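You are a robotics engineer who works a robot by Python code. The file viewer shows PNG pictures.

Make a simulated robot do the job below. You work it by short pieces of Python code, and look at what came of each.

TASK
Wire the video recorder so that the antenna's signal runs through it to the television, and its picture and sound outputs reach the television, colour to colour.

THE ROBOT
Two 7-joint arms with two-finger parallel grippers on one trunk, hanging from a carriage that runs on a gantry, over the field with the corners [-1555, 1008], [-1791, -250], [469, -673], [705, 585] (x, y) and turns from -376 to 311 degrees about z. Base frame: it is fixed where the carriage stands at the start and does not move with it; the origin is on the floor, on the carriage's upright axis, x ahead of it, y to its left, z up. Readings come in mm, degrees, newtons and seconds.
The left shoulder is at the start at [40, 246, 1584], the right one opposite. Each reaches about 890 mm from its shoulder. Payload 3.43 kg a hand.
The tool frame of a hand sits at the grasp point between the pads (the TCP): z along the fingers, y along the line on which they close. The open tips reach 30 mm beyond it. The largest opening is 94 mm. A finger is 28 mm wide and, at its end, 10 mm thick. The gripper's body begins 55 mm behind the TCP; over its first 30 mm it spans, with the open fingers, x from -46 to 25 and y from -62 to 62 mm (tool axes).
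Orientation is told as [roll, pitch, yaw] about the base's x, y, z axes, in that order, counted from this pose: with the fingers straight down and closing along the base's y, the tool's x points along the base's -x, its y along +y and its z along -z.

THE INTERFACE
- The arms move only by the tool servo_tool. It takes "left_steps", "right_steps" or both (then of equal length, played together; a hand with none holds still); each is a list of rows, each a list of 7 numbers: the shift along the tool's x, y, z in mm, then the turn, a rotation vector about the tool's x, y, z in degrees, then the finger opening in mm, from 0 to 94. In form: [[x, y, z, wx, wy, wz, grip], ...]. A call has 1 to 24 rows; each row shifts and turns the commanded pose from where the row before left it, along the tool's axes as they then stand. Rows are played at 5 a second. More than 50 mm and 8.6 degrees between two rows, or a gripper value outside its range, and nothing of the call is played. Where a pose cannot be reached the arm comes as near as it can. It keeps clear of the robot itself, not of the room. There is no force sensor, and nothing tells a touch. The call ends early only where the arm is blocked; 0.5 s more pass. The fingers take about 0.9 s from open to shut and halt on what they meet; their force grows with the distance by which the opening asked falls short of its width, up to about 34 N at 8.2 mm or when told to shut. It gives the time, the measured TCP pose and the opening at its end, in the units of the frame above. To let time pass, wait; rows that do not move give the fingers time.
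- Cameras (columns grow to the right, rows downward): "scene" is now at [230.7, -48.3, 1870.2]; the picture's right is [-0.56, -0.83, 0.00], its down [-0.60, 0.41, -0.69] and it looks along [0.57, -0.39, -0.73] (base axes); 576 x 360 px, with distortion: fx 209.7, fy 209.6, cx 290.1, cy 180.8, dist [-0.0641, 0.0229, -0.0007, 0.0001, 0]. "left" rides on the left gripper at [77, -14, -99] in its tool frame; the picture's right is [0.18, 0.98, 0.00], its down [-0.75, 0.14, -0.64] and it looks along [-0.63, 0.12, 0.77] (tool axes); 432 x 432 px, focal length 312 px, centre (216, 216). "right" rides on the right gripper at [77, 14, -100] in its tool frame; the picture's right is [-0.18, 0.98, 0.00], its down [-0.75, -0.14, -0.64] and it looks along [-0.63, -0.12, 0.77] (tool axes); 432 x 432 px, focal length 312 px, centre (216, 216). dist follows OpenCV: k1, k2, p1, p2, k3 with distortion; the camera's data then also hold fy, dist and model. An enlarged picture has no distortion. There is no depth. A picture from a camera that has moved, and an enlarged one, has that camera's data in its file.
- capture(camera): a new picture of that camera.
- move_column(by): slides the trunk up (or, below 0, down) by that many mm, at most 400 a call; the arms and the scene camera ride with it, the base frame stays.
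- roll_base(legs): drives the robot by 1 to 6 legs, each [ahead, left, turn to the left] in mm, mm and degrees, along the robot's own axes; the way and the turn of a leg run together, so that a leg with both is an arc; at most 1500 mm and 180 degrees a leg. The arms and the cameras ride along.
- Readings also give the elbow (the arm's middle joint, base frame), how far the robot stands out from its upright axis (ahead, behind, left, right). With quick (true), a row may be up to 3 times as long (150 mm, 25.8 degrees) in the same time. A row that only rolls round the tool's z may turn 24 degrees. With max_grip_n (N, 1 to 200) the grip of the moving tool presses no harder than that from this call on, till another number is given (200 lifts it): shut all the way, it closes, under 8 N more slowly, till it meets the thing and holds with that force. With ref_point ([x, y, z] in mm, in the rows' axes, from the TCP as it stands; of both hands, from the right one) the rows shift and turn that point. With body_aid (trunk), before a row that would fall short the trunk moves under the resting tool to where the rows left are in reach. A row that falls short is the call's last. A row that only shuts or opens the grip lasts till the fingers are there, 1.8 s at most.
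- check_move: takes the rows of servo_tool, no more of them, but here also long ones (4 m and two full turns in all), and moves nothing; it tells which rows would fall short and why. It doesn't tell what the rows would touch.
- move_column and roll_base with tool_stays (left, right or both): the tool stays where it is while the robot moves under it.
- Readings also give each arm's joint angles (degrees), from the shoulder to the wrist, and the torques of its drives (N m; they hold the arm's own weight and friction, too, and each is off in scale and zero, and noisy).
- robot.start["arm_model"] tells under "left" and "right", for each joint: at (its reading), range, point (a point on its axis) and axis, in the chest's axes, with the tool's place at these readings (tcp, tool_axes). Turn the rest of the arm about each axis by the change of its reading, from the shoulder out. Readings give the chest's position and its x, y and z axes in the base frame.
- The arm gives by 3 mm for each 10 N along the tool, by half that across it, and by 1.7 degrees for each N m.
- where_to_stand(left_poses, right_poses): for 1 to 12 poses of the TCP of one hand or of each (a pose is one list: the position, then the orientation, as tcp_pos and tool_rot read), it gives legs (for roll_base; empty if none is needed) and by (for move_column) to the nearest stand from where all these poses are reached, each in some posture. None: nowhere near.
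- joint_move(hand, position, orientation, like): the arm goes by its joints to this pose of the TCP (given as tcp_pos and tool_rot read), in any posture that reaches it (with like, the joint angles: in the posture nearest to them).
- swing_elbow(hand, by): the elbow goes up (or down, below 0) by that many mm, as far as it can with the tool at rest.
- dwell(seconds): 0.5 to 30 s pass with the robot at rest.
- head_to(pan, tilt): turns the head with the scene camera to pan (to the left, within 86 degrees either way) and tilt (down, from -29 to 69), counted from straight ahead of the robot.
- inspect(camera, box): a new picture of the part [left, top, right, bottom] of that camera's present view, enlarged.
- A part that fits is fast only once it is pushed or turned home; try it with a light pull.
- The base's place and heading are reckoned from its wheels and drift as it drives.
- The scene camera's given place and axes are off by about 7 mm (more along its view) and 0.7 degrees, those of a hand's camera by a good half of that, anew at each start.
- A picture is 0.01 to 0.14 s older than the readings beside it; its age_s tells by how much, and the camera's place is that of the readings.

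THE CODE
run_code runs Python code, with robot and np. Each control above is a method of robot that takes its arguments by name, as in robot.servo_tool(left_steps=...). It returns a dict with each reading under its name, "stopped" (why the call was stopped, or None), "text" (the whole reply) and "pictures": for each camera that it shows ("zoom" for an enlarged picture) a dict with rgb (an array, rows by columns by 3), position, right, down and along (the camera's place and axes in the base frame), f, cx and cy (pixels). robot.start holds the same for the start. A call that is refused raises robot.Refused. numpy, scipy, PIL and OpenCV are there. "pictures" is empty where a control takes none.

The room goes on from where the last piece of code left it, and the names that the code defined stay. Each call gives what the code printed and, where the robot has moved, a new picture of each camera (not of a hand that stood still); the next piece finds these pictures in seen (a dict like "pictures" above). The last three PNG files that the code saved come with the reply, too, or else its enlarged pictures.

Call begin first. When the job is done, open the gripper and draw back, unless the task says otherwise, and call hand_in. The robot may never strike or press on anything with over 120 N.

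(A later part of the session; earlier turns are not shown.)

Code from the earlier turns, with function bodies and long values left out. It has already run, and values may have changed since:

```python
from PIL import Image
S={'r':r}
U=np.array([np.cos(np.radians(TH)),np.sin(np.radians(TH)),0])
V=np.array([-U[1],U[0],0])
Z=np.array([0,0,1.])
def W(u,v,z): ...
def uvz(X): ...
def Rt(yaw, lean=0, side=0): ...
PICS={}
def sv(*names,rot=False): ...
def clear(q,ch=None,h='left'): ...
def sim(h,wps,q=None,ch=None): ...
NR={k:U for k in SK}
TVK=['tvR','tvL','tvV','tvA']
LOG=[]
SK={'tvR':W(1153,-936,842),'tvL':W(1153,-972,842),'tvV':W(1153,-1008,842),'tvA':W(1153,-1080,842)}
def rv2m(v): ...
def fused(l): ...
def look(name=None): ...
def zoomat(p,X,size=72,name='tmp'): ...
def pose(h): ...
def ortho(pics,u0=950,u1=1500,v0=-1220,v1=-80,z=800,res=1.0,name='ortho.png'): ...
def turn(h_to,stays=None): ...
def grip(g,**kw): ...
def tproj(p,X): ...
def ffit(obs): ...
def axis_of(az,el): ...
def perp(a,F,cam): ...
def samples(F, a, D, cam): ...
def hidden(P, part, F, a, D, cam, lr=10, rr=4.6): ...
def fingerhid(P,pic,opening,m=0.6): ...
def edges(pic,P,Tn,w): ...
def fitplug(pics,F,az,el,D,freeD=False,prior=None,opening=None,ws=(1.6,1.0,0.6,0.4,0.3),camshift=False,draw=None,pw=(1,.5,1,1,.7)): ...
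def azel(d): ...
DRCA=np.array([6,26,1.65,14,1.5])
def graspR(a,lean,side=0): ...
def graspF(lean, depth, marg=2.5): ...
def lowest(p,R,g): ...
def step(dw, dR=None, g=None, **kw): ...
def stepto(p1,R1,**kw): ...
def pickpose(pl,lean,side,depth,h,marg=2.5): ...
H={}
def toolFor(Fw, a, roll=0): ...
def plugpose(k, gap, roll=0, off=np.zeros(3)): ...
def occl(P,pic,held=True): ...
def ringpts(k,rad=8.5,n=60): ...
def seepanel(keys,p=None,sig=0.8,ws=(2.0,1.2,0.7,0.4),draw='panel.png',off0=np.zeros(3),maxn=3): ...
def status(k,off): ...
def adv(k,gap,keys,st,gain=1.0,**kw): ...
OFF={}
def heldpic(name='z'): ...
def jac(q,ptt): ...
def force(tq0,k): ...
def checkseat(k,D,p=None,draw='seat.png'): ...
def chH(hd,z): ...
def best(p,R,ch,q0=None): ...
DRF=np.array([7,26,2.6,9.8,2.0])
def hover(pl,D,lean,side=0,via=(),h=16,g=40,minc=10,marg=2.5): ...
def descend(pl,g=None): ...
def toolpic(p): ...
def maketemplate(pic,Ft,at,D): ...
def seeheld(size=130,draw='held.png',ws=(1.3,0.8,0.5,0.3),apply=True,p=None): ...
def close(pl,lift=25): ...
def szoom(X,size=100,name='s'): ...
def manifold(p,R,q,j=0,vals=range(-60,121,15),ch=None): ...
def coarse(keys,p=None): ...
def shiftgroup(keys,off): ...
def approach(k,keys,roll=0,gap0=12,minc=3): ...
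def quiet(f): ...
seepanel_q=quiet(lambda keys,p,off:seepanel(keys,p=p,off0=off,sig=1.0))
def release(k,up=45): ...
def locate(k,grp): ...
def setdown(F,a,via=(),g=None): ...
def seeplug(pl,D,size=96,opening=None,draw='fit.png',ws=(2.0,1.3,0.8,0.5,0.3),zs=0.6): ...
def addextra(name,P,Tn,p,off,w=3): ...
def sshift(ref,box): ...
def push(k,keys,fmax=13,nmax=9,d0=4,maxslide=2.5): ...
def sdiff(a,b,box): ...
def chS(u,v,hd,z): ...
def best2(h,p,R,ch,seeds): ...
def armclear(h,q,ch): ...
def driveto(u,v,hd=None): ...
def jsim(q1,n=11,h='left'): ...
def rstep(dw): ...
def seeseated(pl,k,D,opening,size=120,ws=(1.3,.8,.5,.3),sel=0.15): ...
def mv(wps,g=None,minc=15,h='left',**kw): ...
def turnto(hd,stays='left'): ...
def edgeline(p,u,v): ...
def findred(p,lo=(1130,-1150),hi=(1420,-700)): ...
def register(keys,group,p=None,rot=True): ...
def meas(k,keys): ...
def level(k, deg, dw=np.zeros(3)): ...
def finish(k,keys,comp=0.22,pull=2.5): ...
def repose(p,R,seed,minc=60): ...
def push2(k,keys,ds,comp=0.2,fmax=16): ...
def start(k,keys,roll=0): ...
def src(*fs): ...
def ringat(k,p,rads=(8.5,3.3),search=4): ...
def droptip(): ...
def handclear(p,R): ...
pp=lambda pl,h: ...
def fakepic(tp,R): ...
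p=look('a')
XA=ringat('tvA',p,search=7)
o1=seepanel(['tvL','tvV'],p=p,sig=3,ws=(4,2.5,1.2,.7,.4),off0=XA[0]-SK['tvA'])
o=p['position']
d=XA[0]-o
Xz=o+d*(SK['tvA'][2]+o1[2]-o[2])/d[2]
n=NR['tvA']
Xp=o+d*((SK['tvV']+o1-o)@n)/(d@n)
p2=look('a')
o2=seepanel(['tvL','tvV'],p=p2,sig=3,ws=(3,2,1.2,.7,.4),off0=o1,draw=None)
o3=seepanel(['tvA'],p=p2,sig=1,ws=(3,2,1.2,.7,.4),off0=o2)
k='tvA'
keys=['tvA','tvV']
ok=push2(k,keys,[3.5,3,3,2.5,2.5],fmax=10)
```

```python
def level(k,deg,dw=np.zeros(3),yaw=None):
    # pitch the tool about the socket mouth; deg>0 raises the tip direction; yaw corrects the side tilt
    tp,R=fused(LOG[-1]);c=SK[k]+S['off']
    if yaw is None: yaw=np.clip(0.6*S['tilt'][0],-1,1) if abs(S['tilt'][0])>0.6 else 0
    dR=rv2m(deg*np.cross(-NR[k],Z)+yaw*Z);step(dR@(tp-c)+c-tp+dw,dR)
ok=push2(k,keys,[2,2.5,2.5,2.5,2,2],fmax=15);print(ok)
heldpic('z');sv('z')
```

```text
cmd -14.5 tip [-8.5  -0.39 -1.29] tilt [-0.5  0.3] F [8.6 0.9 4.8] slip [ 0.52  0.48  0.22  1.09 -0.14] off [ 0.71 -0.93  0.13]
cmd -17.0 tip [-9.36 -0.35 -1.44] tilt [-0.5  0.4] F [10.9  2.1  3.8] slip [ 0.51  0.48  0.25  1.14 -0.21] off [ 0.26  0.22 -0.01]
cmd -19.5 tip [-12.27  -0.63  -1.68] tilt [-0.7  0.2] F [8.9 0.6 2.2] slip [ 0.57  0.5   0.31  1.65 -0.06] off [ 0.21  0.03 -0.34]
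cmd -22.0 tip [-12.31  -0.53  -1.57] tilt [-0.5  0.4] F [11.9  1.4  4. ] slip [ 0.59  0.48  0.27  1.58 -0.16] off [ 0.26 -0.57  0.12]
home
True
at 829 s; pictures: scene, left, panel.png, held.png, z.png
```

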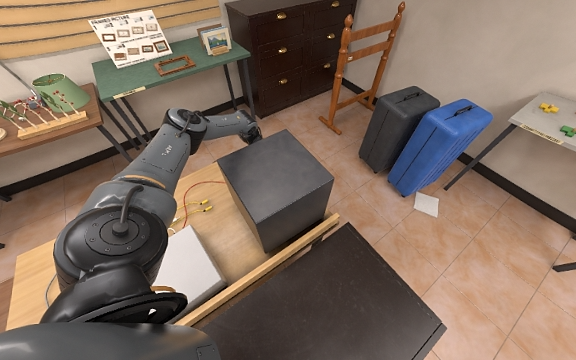

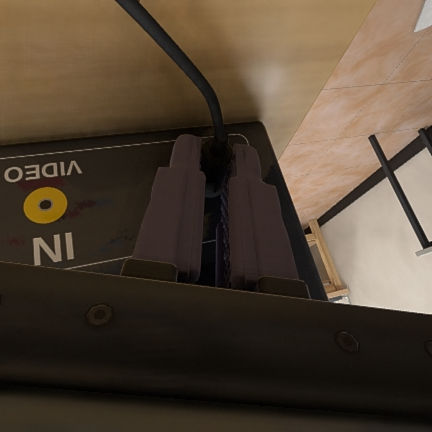

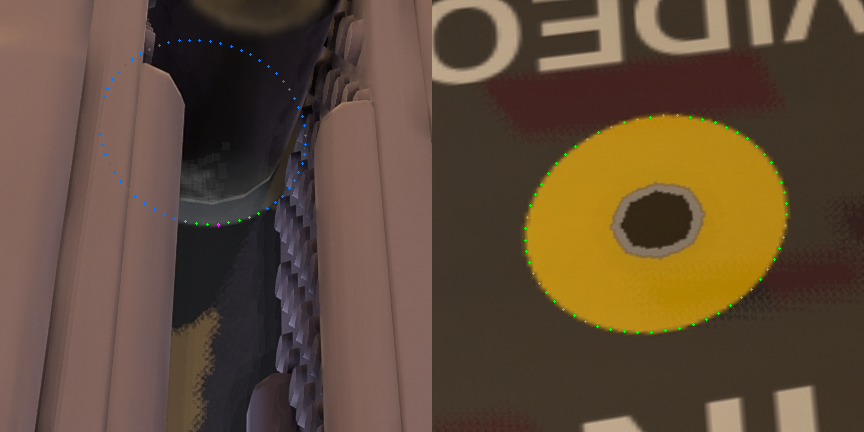

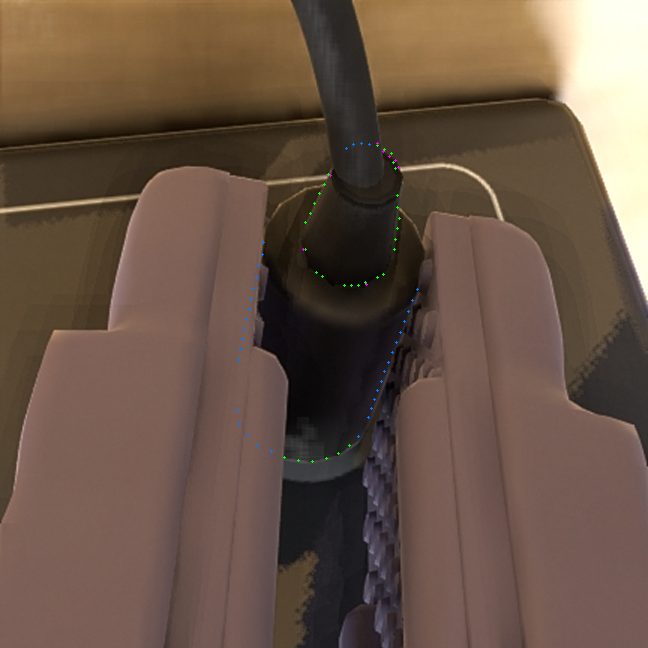

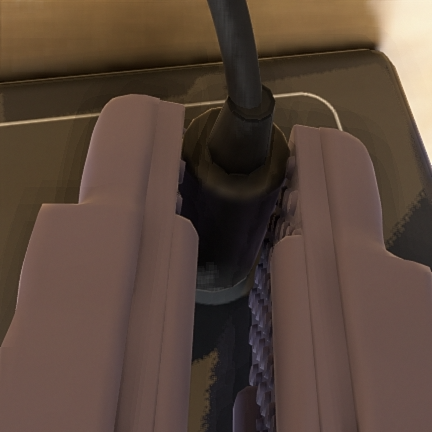

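```python
fin=finish(k,keys);print('holds',fin)
if fin: release(k,up=35)
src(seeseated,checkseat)
p,R=pose('left')
r=mv([(p+25*U+10*Z,R),(W(1235,-1000,900),graspR(axis_of(-181,0),20,18))],step=20,g=40)
p=look('a');zoomat(p,SK['tvA']+15*NR[k],80,'z');sv('a','z')
```

```text
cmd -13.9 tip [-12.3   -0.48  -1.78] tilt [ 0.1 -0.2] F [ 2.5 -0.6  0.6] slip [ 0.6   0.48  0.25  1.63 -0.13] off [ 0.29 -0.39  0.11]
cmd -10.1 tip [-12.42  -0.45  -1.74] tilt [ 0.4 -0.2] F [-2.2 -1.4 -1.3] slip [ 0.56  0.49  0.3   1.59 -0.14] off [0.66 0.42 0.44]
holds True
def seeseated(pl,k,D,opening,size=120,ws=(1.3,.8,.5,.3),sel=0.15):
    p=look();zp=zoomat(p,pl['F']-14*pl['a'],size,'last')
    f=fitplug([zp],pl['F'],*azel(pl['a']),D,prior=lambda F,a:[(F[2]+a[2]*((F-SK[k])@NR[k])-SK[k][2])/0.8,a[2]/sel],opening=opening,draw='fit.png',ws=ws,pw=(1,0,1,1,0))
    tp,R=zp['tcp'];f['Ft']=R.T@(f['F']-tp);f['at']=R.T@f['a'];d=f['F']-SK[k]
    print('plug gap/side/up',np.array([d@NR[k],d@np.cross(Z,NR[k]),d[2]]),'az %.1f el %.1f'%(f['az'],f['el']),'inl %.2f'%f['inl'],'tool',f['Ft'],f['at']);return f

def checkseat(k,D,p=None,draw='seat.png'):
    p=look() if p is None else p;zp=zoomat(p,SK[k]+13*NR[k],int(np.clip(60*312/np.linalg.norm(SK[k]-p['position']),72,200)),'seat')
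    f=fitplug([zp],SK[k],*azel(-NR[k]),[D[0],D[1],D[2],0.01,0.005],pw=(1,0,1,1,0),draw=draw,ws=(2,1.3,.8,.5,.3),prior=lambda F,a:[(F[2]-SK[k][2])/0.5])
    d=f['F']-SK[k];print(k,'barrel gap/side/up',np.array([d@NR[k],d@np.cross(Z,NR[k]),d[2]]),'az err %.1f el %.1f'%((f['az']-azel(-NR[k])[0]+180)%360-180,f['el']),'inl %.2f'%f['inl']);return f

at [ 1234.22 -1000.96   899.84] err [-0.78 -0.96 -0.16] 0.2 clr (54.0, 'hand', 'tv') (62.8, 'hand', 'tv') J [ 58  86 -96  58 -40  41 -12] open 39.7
at 836 s; pictures: scene, left, held.png, a.png, z.png
```

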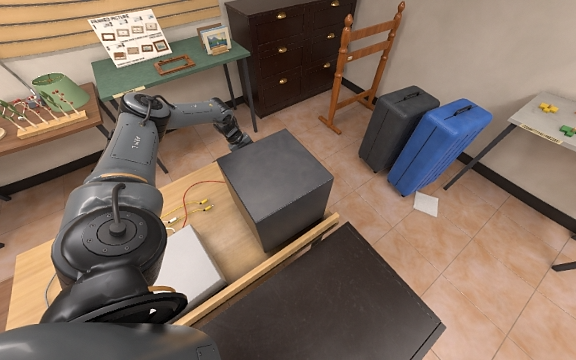

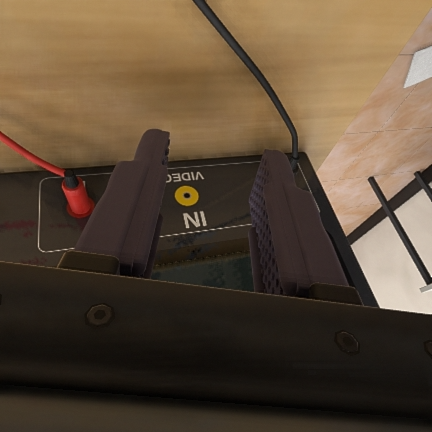

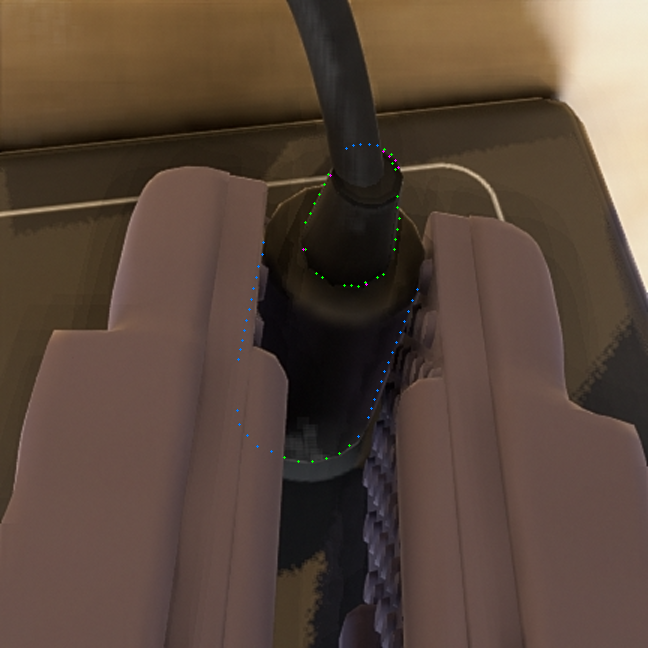

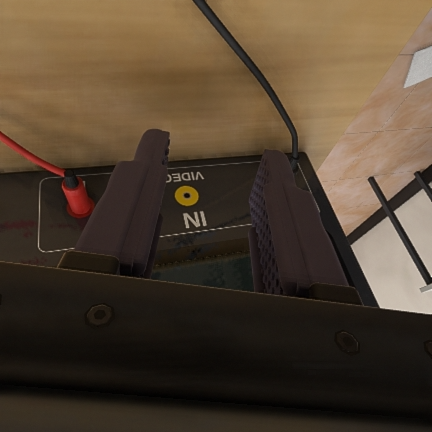

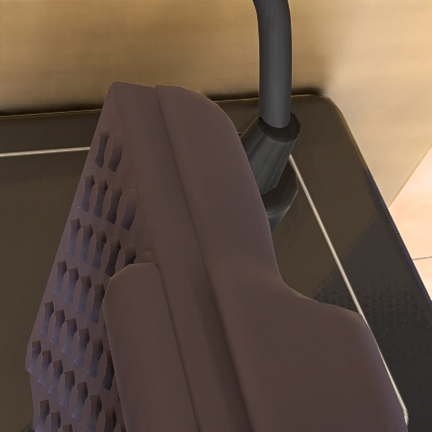

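```python
grip(6)
p=look();zoomat(p,SK['tvA']+15*NR[k],80,'z');sv('z')
checkseat('tvA',DRF,p)
r=mv([(W(1260,-930,960),graspR(axis_of(-181,0),22,8))],step=25)
print(S['r']['left_joint angles'])
```

```text
tvA barrel gap/side/up [-0.43 -1.01 -0.21] az err 0.2 el -0.9 inl 0.89
at [1260.94 -930.7   961.41] err [ 0.94 -0.7   1.41] 0.1 clr (76.6, 'hand', 'tv') (91.7, 'hand', 'tv') J [ 64  90 -92  53 -72  39 -31] open 5.2
[64.2, 89.6, -91.8, 52.6, -71.6, 39.1, -31.1]
at 840 s; pictures: scene, left, z.png, seat.png
```

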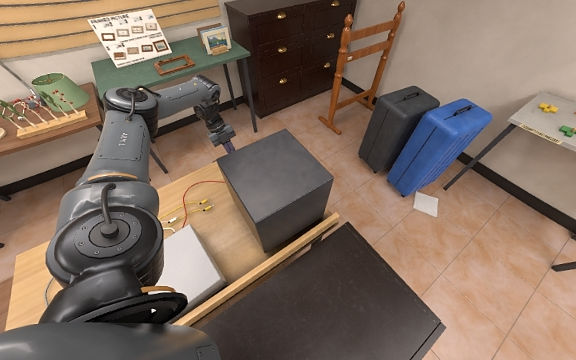

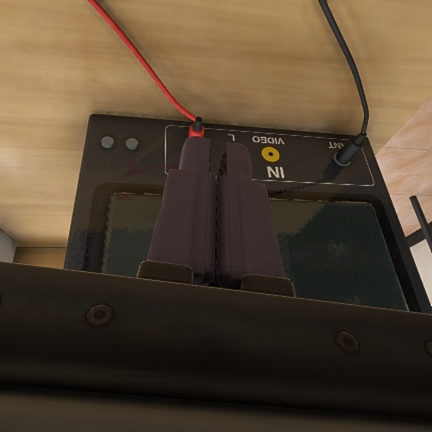

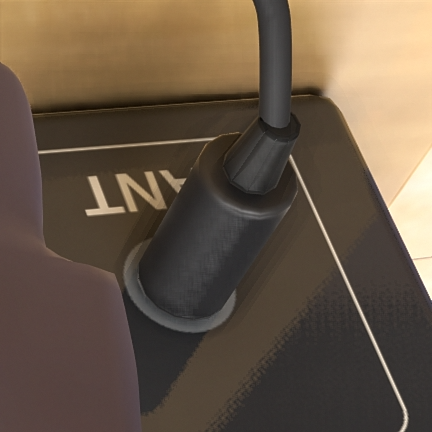

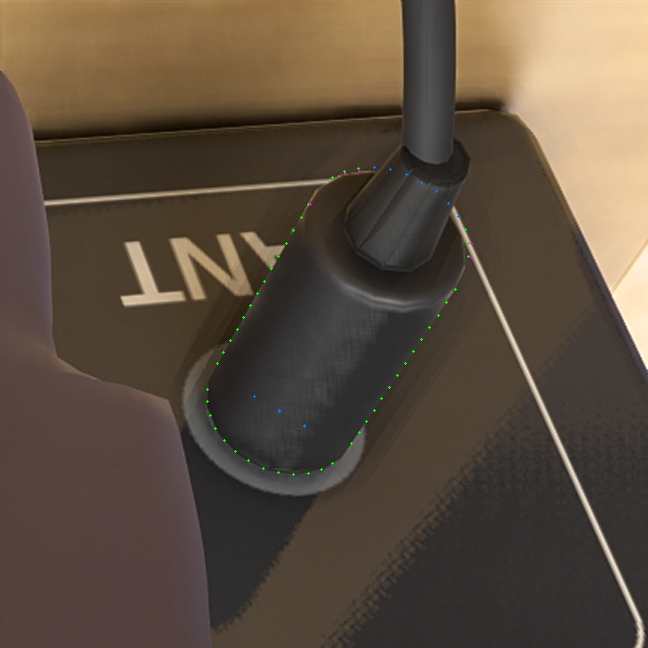

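```python
q=np.array(S['r']['left_joint angles']);cp=uvz(np.array(S['r']['chest position']))
print([clear(q,chS(cp[0],cp[1],h,cp[2])) for h in (-97,-90,-82,-75,-68)])
turn(-68)
r=mv([(W(1290,-640,1030),Rt(-178,20))],step=30,g=94)
look('t1')
r=mv([(W(1290,-450,1030),Rt(-178,20))],step=35)
look('t2')
ortho([PICS['t1'],PICS['t2']],1040,1420,-900,-280,z=805,res=0.55);sv('t1')
```

```text
[(93.7, 'hand', 'tv'), (131.8, 'hand', 'tv'), (188.2, 'hand', 'tv'), (196.2, 'hand', 'table'), (180.0, 'upper', 'rod')]
None [457.1, -667.2, -78.3] [1348.32 -549.58  961.3 ] [64.2, 89.6, -91.8, 52.7, -71.5, 39.2, -31.0] []
at [1289.46 -640.02 1030.38] err [-0.54 -0.02  0.38] 0.4 clr (160.0, 'upper', 'rod') (163.7, 'upper', 'rod') J [ 67  99 -78 107 -74 -19 -13] open 93.8
at [1288.87 -451.36 1031.12] err [-1.13 -1.36  1.12] 0.1 clr (118.0, 'upper', 'rod') (116.3, 'upper', 'rod') J [ 70 127 -92 112 -57 -12 -35] open 93.8
at 846 s; pictures: scene, right, left, ortho.png, t1.png
```

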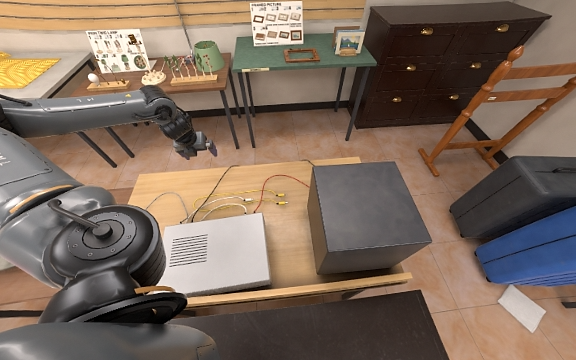

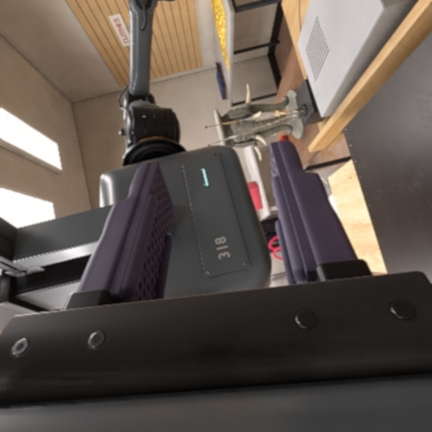

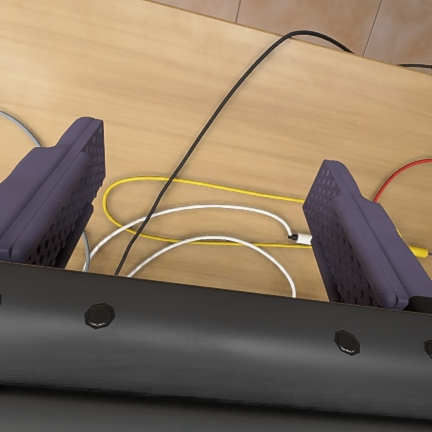

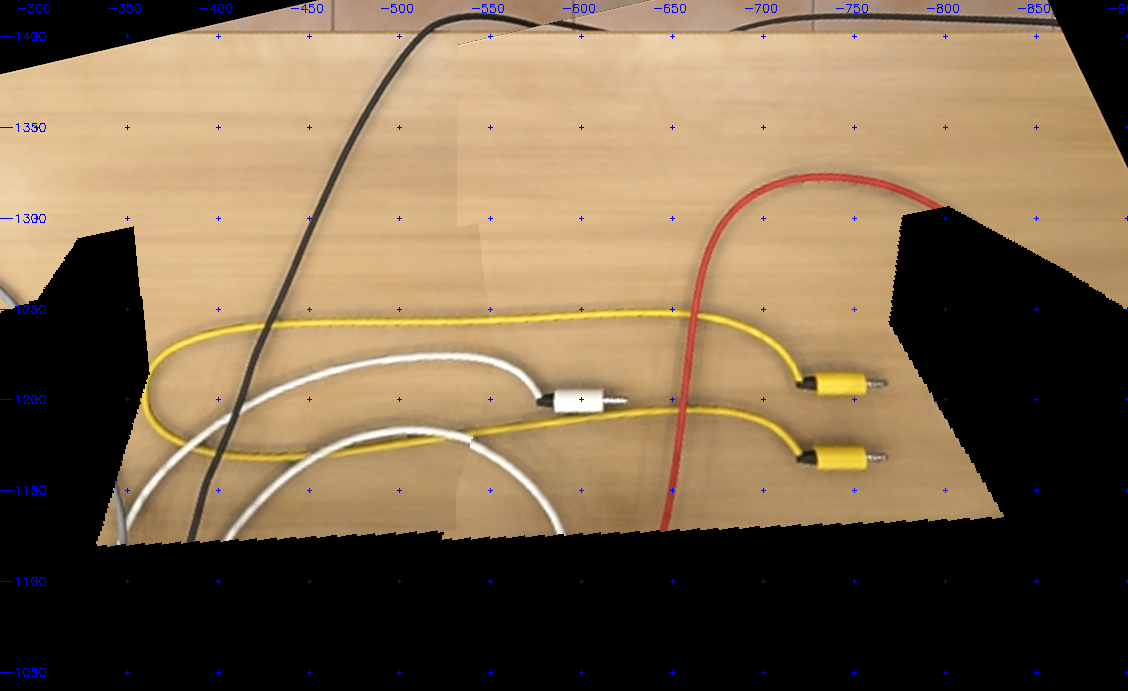

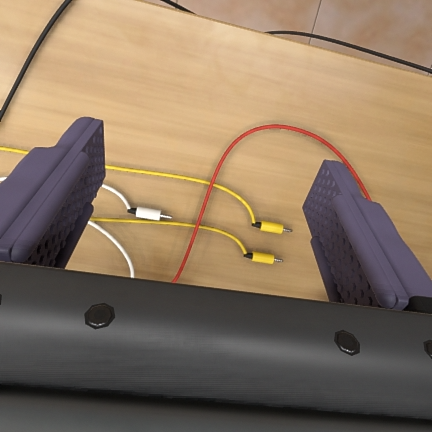

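```python
pl=dict(F=W(1199.5,-611,806.4),a=axis_of(-90,0))
pa,Ra=pickpose(pl,10,0,2.2,110,2.0)
pb,Rb=pickpose(pl,10,0,2.2,0,2.0)
pc,Rc=pickpose(dict(F=W(1218,-611,806.4),a=axis_of(-90,0)),26,0,5.4,0,2.0)
print(sim('left',[(pa,Ra)]),sim('left',[(pa,Ra),(pb,Rb)]),sim('left',[(pa,Ra),(pb,Rb),(pc,Rc)]))
pl=hover(pl,DRCA,10,side=0,via=[(pa,Ra)],g=30,marg=2.0,h=22)
look('a');sv('a')
```

```text
((110.7, 'hand', 'vcr'), np.float64(0.0), array([  80.85,  110.28, -106.44,  111.8 ,  -56.21,   -2.2 ,   67.04])) ((43.5, 'hand', 'vcr'), np.float64(0.0), array([  74.69,   97.34, -123.17,  100.7 ,  -32.62,   -2.24,   67.35])) ((43.5, 'hand', 'vcr'), np.float64(0.0), array([  74.88,  101.03, -132.17,   96.25,  -10.09,   10.2 ,   62.31]))
clearance at grasp ((43.5, 'hand', 'vcr'), np.float64(0.0), array([  74.3 ,   96.82, -123.48,  100.3 ,  -31.87,   -2.14,   67.51]))
at [1200.19 -590.13  852.2 ] err [ 0.69 -0.12 -2.78] 0.3 clr (44.8, 'hand', 'vcr') (44.0, 'hand', 'vcr') J [  74  101 -118  104  -37   -2   67] open 30.1
plug [1201.65 -610.57  806.37] az -89.5 el -0.1 n 58 inl 0.93 tool [-12.07   1.38  48.81] [-0.98  0.01  0.18]
at 852 s; pictures: scene, left, fit.png, a.png
```

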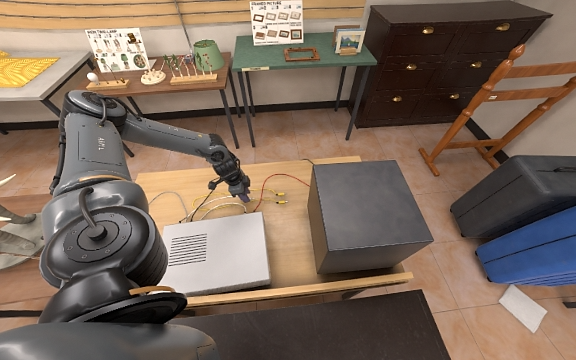

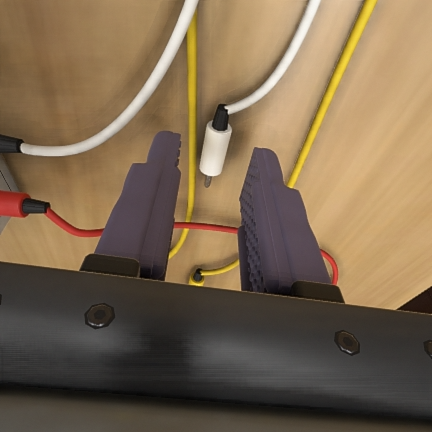

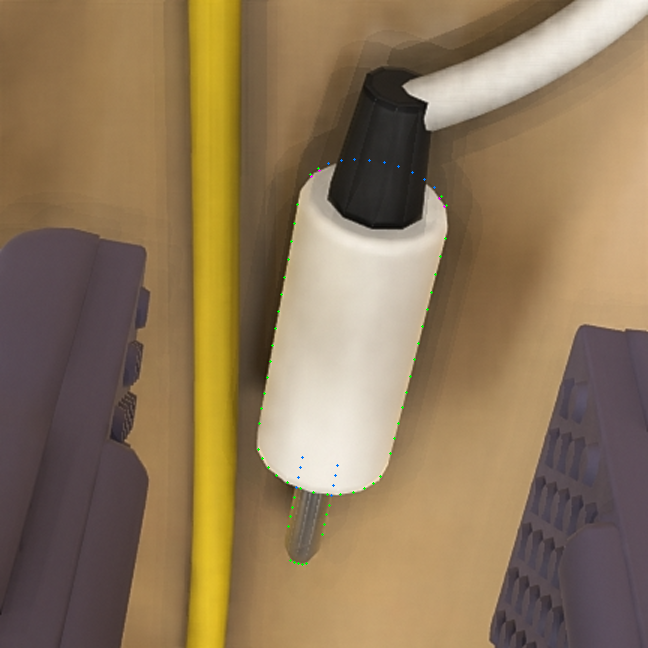

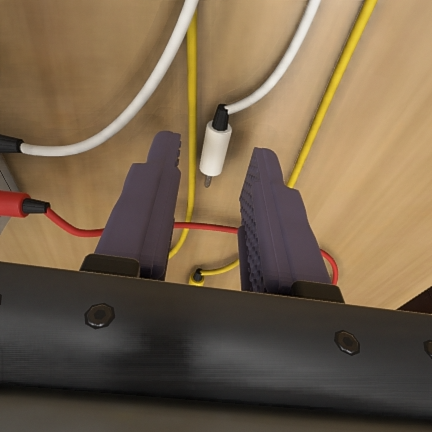

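```python
pl['depth']=2.0
pl=descend(pl,g=19)
p,R=fused(LOG[-1]);print('lowest',lowest(p,R,19))
if pl['inl']>0.7 and abs(pl['Ft'][1])<1.5:
    close(pl,lift=6)
look('a');sv('a')
```

```text
step [  0.43  -1.35 -11.63] [ 0.26 -0.09  0.39]
plug [1201.27 -610.48  806.28] az -89.5 el -0.1 n 56 inl 0.93 tool [-14.41   0.23  37.87] [-0.99 -0.    0.17]
step [ 0.22  0.35 -4.89] [-0.2  -0.   -0.05]
plug [1201.77 -610.39  806.37] az -89.3 el -0.2 n 56 inl 0.96 tool [-16.06   0.14  34.03] [-0.98  0.    0.17]
step [ 0.12 -0.62 -0.83] [-0.2   0.05  0.1 ]
plug [1201.56 -611.45  806.46] az -89.3 el -0.2 n 51 inl 0.96 tool [-15.24  -0.7   33.15] [-0.98  0.    0.18]
want (array([-15.47,   0.  ,  33.17]), array([-0.98,  0.  ,  0.17]))
lowest 3.881161839868355
opening 10.2
  held shift [-0.2   1.12 -0.28  0.29 -0.17] tip [-29.17   0.35  35.59] n 40 inl 0.95 open 10.2
  held shift [-0.23  1.12 -0.22  0.29 -0.14] tip [-29.21   0.36  35.66] n 40 inl 1.00 open 10.2
at 861 s; pictures: scene, left, fit.png, held.png, a.png
```

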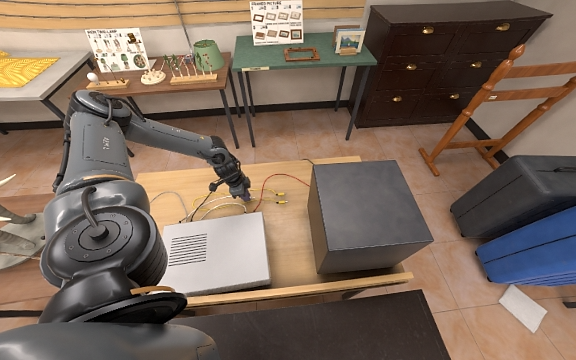

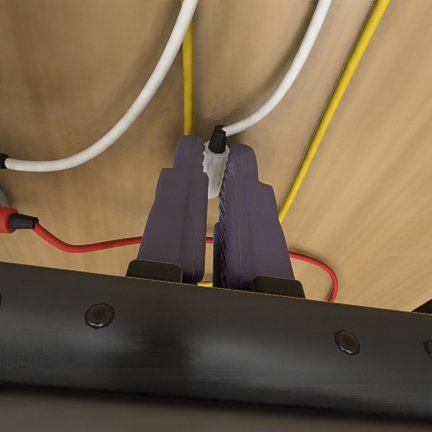

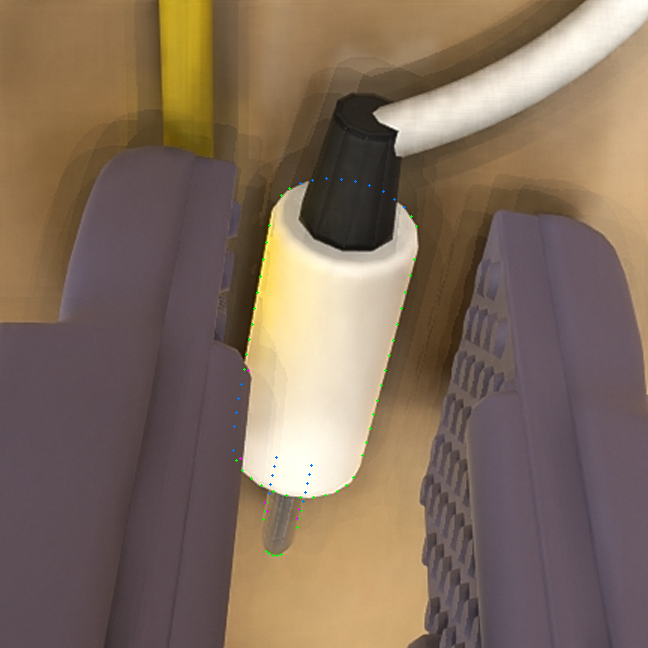

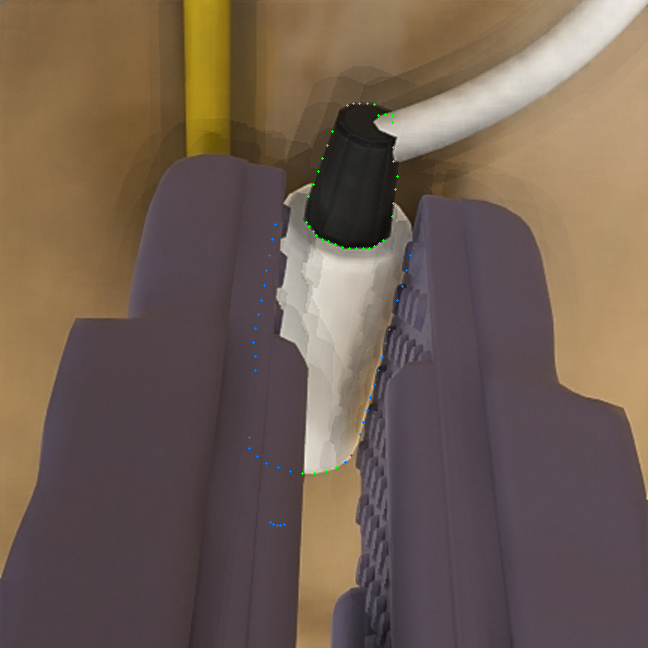

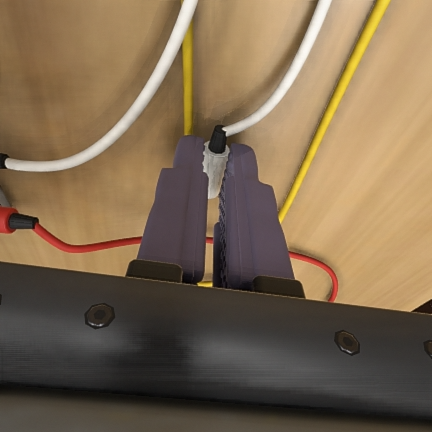

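```python
def regrasp(F2,a2,D,lean,depth,marg,g):
    global pl
    p1,R1=toolFor(F2,a2,0)
    if not mv([(p1+5*Z,R1)],step=8,ang=3,minc=5): return
    look();stepto(p1+0.2*Z,R1);grip(g);H['D']=None
    pl=seeplug(dict(F=F2,a=a2),D,size=120,opening=g,ws=(3,2,1.3,.8,.5,.3))
    meta=dict(lean=lean,side=0,depth=depth,Dn=np.array(D,float),marg=marg)
    pp=lambda pl,h:pickpose(pl,meta['lean'],meta['side'],meta['depth'],h,meta['marg'])
    p1,R1=pp(pl,3.5);mv([(p1,R1)],step=8,ang=3,minc=5)
    for i in range(4):
        pl=seeplug(pl,D,size=120,opening=g,ws=(3,2,1.3,.8,.5,.3));p1,R1=pp(pl,0);p,R=fused(LOG[-1])
        if i>0 and abs((p1-p)[2])<0.6 and np.linalg.norm(p1-p)<1.2: break
        if i<3: stepto(p1,R1)
    pl.update(meta);print('want',graspF(lean,depth,marg),'lowest',lowest(p,R,g))
regrasp(W(1220,-611,806.4),axis_of(-90,0),DRCA,26,5.3,2.0,20)
look('a');sv('a')
```

```text
at [1220.54 -589.98  840.88] err [ 0.93 -0.37 -0.05] 0.2 clr (63.6, 'hand', 'vcr') (64.8, 'hand', 'vcr') J [  73   98 -119   98  -35    1   66] open 10.2
step [-1.13  1.51 -5.08] [-0.03  0.13 -0.04]
plug [1219.94 -610.11  806.4 ] az -89.4 el -0.2 n 56 inl 0.93 tool [-15.23   0.43  33.98] [-0.98  0.01  0.19]
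at [1219.62 -582.83  837.2 ] err [-0.03 -0.45 -0.5 ] 0.2 clr (63.1, 'hand', 'vcr') (63.6, 'hand', 'vcr') J [  71  102 -127   98  -12   10   63] open 20.1
plug [1219.76 -610.3   806.47] az -89.3 el -0.1 n 48 inl 1.00 tool [-11.58   0.42  40.08] [-0.9   0.    0.44]
step [ 0.27 -0.24 -3.15] [-0.04 -0.22  0.06]
plug [1219.76 -609.85  806.39] az -89.4 el -0.2 n 48 inl 1.00 tool [-12.57  -0.18  36.85] [-0.9   0.    0.44]
want (array([-12.74,   0.  ,  37.15]), array([-0.9 ,  0.  ,  0.44])) lowest 0.46590585273861507
at 869 s; pictures: scene, left, fit.png, a.png
```

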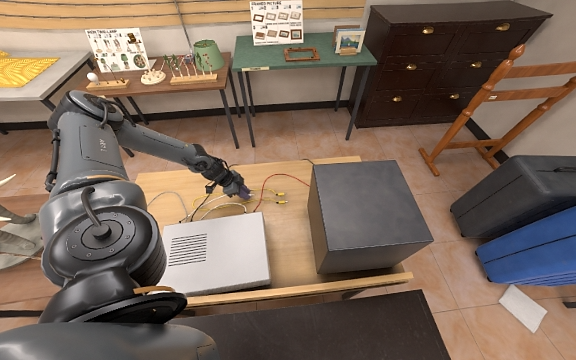

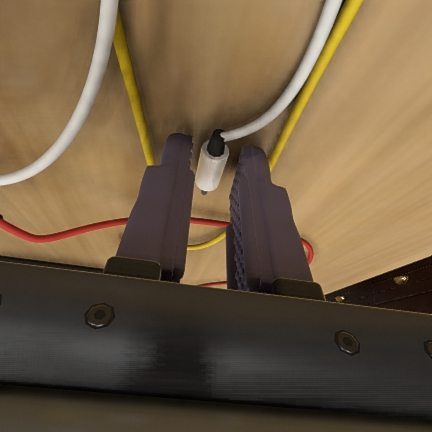

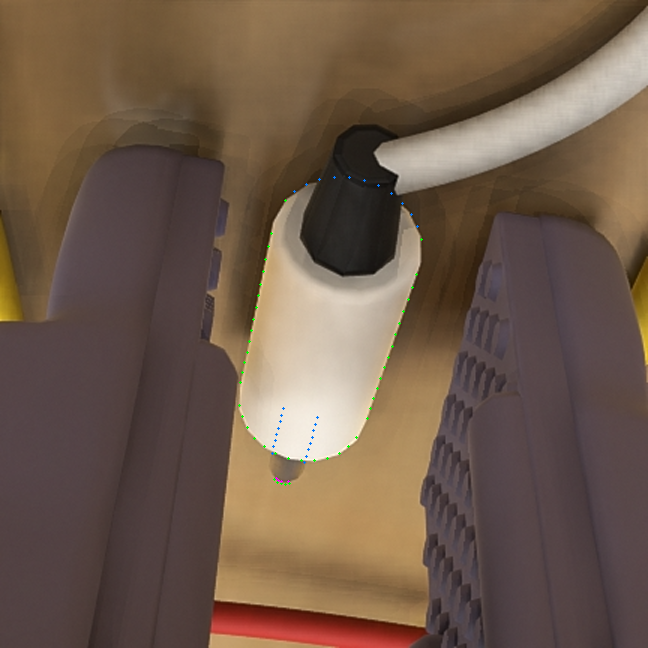

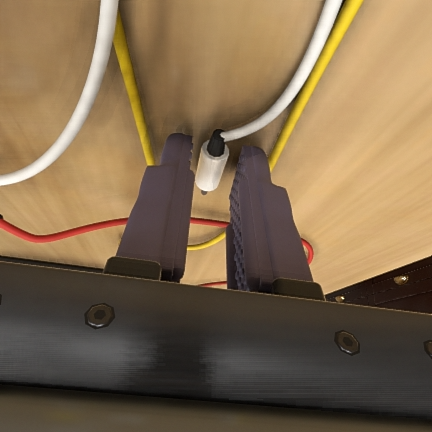

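```python
close(pl,lift=20)
wps=[toolFor(W(1250,-640,870),axis_of(-90,0)),toolFor(W(1330,-720,875),axis_of(-100,0)),toolFor(W(1370,-820,875),axis_of(-110,0))]
for i in range(3):print(sim('left',wps[:i+1]))
r=mv(wps[:2],step=14,ang=4)
szoom(W(1230,-650,800),120,'s')
```

```text
opening 10.4
  held shift [-0.02  0.49  0.07 -0.09 -0.29] tip [-25.2    0.16  43.03] n 41 inl 1.00 open 10.4
  held shift [-0.04  0.5   0.09 -0.11 -0.15] tip [-25.21   0.25  43.04] n 41 inl 0.93 open 10.4
((102.5, 'hand', 'vcr'), np.float64(0.0), array([  72.35,  105.74, -113.07,   98.81,  -26.94,   11.84,   61.97]))
((102.5, 'hand', 'vcr'), np.float64(0.0), array([  75.2 ,   86.97, -109.65,   72.13,  -36.04,   26.35,   52.59]))
((102.5, 'hand', 'vcr'), np.float64(0.0), array([  77.43,   61.39, -119.39,   38.07,  -36.74,   46.36,   46.82]))
at [1335.18 -691.48  901.3 ] err [ 0.72  1.37 -1.36] 0.6 clr (102.5, 'hand', 'vcr') (140.8, 'hand', 'table') J [  71   87 -106   72  -36   27   53] open 10.4
at 874 s; pictures: scene, left, held.png, s.png
```

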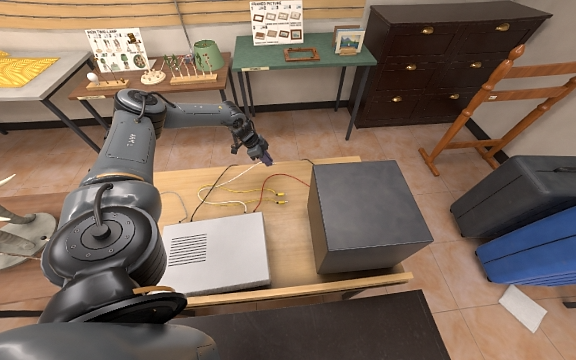

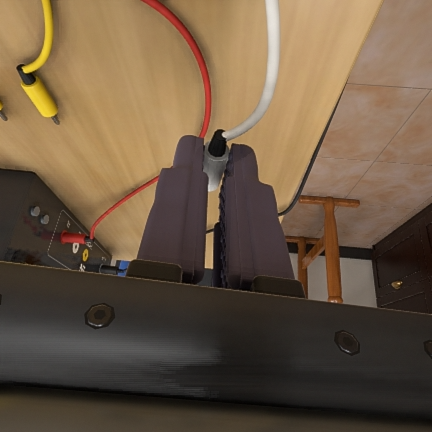

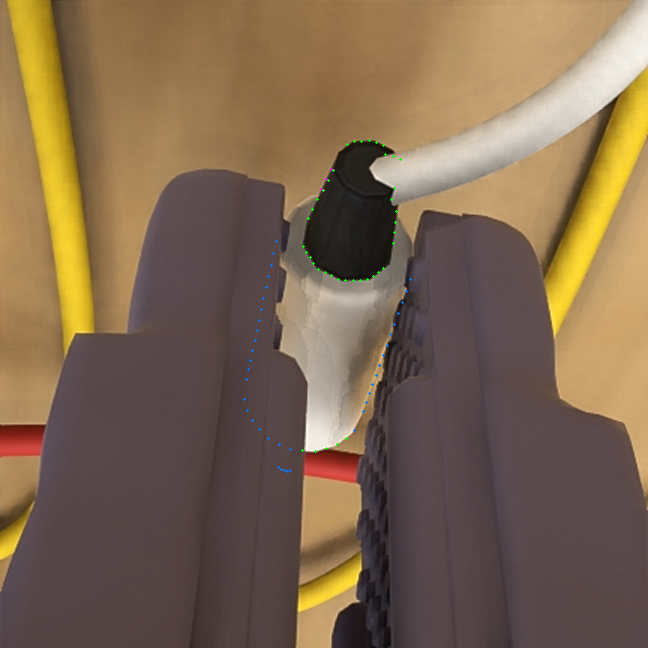

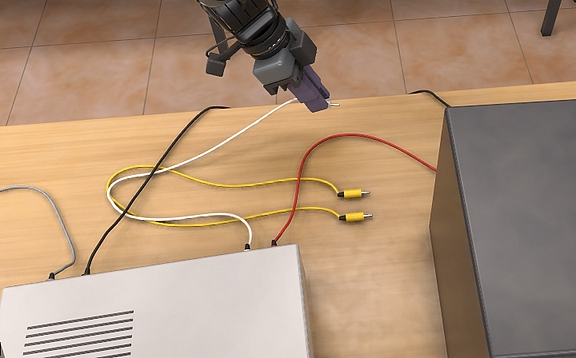

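```python
szoom(W(1215,-440,805),42,'s')
Image.fromarray(PICS['s']['rgb']).resize((1152,716),Image.BICUBIC).save('s.png')
```

```text
at 874 s; pictures: s.png
```

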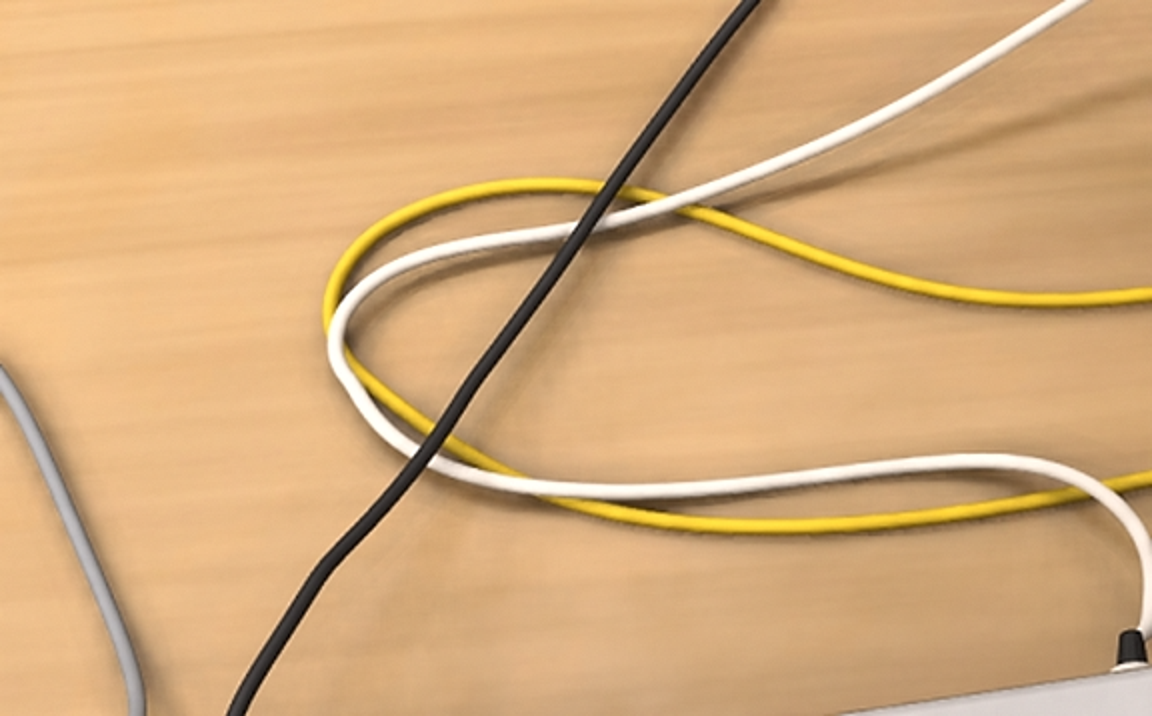

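```python
r=mv([toolFor(W(1365,-790,855),axis_of(-105,0)),toolFor(W(1370,-850,860),axis_of(-112,0))],step=12,ang=4)
szoom(W(1230,-650,800),120,'s')
```

```text
at [1379.06 -825.12  889.61] err [-0.94 -0.75  1.95] 0.5 clr (122.8, 'hand', 'table') (130.2, 'hand', 'table') J [  72   51 -120   23  -35   54   46] open 10.3
at 878 s; pictures: scene, left, s.png
```

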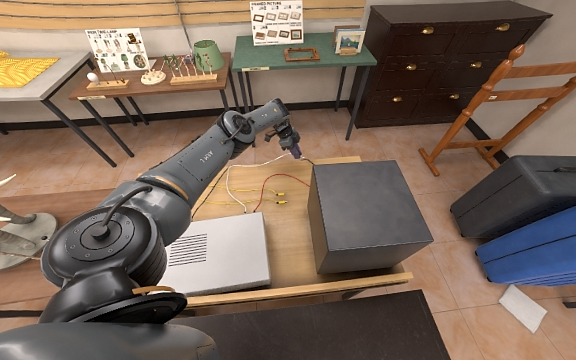

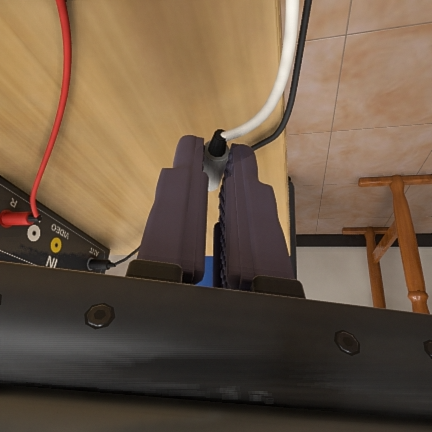

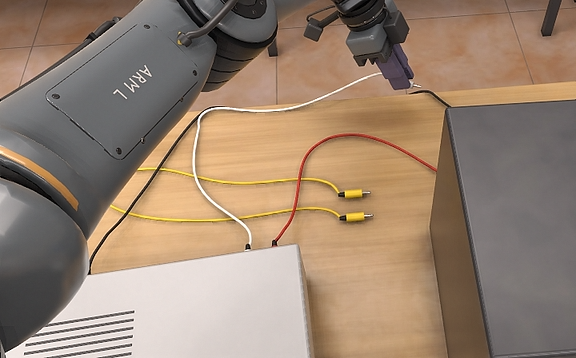

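```python
r=mv([toolFor(W(1335,-880,870),axis_of(-130,0))],step=12,ang=4)
turnto(-87)
wps=[toolFor(W(1280,-940,875),axis_of(-155,0),4),toolFor(W(1215,-985,865),axis_of(-181,0),8)]
for roll in (0,8,15):
    print(roll,sim('left',wps+[plugpose('tvL',40,roll)]),sim('left',wps+[plugpose('tvL',40,roll),plugpose('tvL',-14,roll)]))
r=mv(wps,step=12,ang=4)
p=look('a');seeheld(p=p)
szoom(W(1230,-700,800),130,'s')
```

```text
at [1351.41 -861.15  897.62] err [-1.03 -2.44 -0.04] 0.2 clr (135.5, 'fore', 'tv') (130.8, 'fore', 'tv') J [  71   43 -135   14  -21   70   49] open 10.3
None [457.6, -668.6, -97.7] [1353.55 -856.68  897.84] [66.2, 79.6, -114.4, 41.2, -35.5, 54.1, 31.6] []
0 ((53.6, 'fore', 'tv'), np.float64(0.0), array([  75.48,   52.18, -142.73,   31.19,  -33.44,   68.93,    4.07])) ((8.2, 'hand', 'tv'), np.float64(0.0), array([  85.33,   58.8 , -139.94,   52.56,  -39.25,   53.15,    4.36]))
8 ((62.6, 'hand', 'tv'), np.float64(0.0), array([  77.75,   60.37, -135.  ,   41.6 ,  -32.64,   59.39,   -0.49])) ((8.6, 'hand', 'tv'), np.float64(0.0), array([  84.31,   66.48, -132.78,   59.62,  -36.33,   46.04,    1.07]))
15 ((62.9, 'hand', 'tv'), np.float64(0.0), array([  77.3 ,   66.6 , -130.48,   48.67,  -26.94,   54.22,   -1.08])) ((8.9, 'hand', 'tv'), np.float64(0.0), array([  82.43,   72.  , -129.1 ,   64.81,  -30.23,   42.29,   -0.05]))
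at [1243.42 -981.14  892.13] err [ 0.84  0.17 -0.22] 0.2 clr (78.2, 'hand', 'tv') (79.0, 'hand', 'tv') J [  79   58 -134   35  -41   64   -7] open 10.3
  held shift [-0.    0.53  0.14 -0.17  0.31] tip [-25.19   0.54  43.06] n 40 inl 0.93 open 10.3
at 886 s; pictures: scene, right, left, held.png, s.png
```

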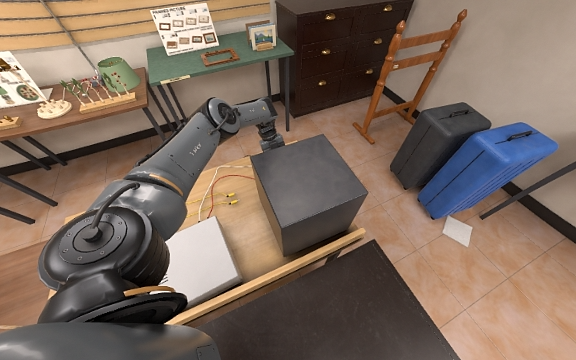

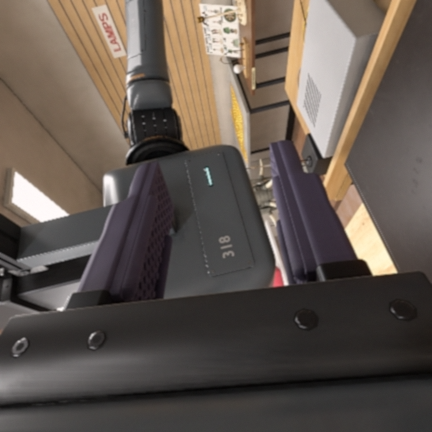

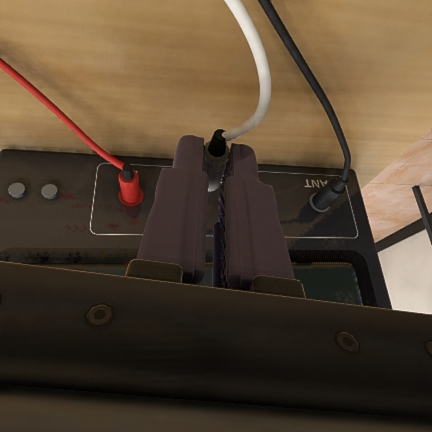

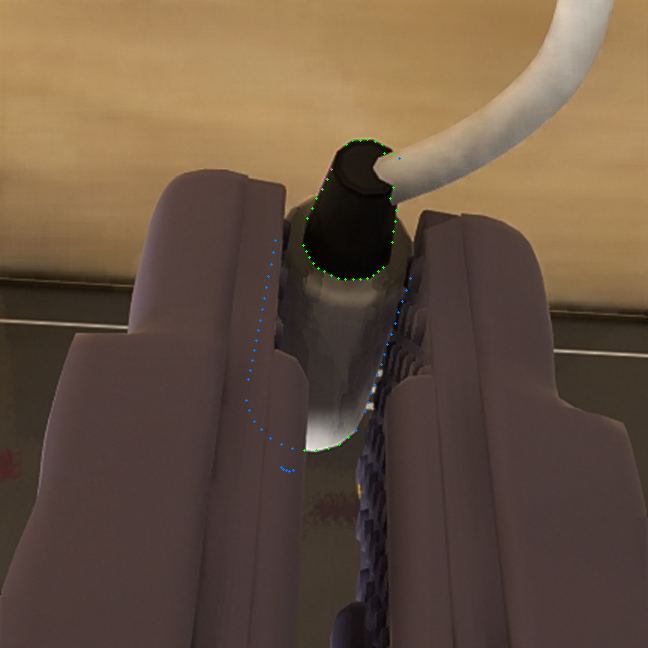

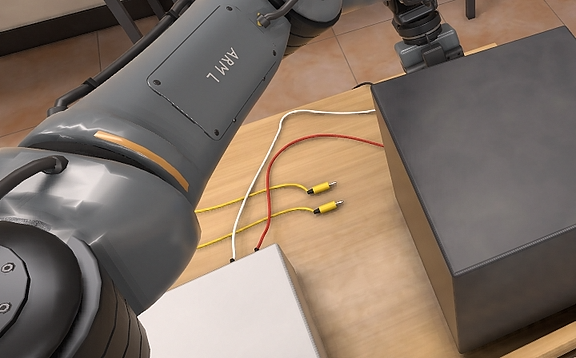

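```python
k='tvL';keys=['tvL','tvV'];roll=8
r=mv([plugpose(k,26,roll,5*V+3*Z)],step=10,ang=4)
p=look('a');sv('a')
print([occl(ringpts(kk)[0],p).mean() for kk in keys])
o=seepanel(keys,p=p,sig=2.5,ws=(4,2.5,1.2,.7,.4))
```

```text
at [1213.   -967.17  867.41] err [-0.11  0.14 -0.07] 0.2 clr (48.2, 'hand', 'tv') (48.3, 'hand', 'tv') J [  77   63 -125   46  -45   53  -10] open 10.3
[np.float64(0.75), np.float64(1.0)]
panel [('tvL', 12)] off [ 2.27 -0.36  0.19] inl 1.00 sd [1.3  0.15 0.58]
at 888 s; pictures: scene, left, a.png, panel.png
```

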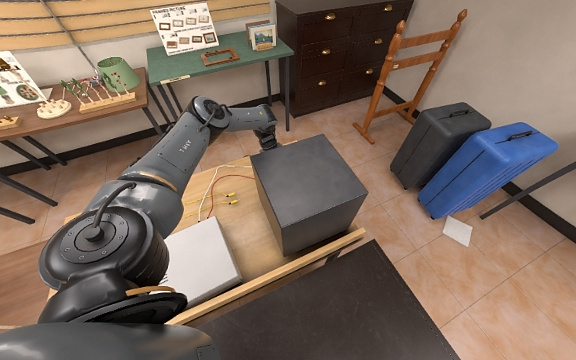

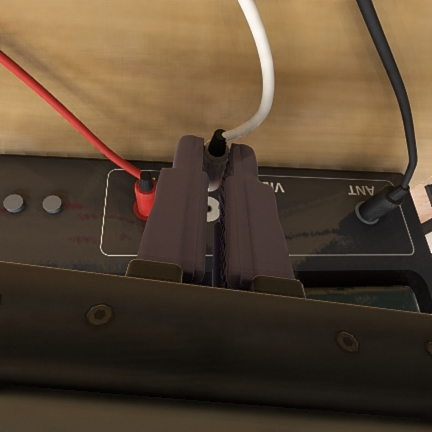

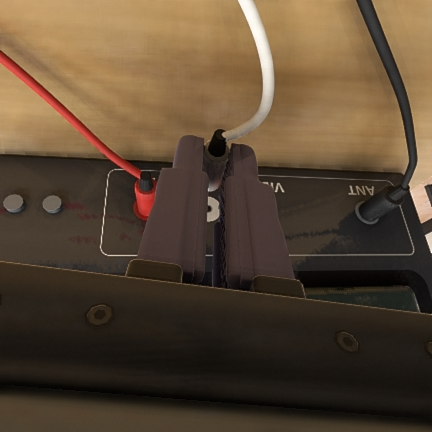

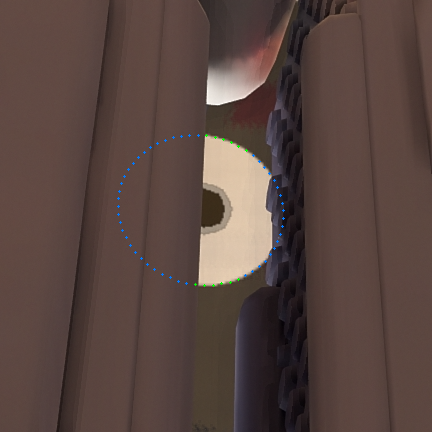

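```python
keys=['tvL','tvV','tvR','tvA']
r=mv([plugpose(k,16,roll,o*0.7)],step=10,ang=4)
p=look('a');sv('a')
print([occl(ringpts(kk)[0],p).mean() for kk in keys])
o=seepanel(keys,p=p,sig=2.5,ws=(1.2,.9,.7,.4),off0=o*0.7,maxn=4)
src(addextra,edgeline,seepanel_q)
```

```text
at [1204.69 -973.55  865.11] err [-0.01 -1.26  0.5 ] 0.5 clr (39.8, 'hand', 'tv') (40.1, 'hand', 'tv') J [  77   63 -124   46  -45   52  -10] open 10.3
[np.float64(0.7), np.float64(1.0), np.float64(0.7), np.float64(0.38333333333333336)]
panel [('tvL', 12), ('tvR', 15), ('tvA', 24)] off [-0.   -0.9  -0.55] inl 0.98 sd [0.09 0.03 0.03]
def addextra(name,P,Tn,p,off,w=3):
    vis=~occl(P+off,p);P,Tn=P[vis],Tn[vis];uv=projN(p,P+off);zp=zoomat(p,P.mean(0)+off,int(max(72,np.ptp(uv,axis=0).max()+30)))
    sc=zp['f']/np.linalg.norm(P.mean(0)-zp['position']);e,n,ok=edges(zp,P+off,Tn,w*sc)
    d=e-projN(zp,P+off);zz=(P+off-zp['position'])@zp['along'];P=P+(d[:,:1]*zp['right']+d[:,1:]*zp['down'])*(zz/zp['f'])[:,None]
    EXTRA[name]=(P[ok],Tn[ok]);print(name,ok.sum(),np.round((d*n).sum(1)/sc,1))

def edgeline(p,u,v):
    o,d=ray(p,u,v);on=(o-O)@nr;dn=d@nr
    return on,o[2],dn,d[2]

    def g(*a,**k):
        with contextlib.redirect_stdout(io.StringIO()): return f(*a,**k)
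at 890 s; pictures: scene, left, a.png, panel.png
```

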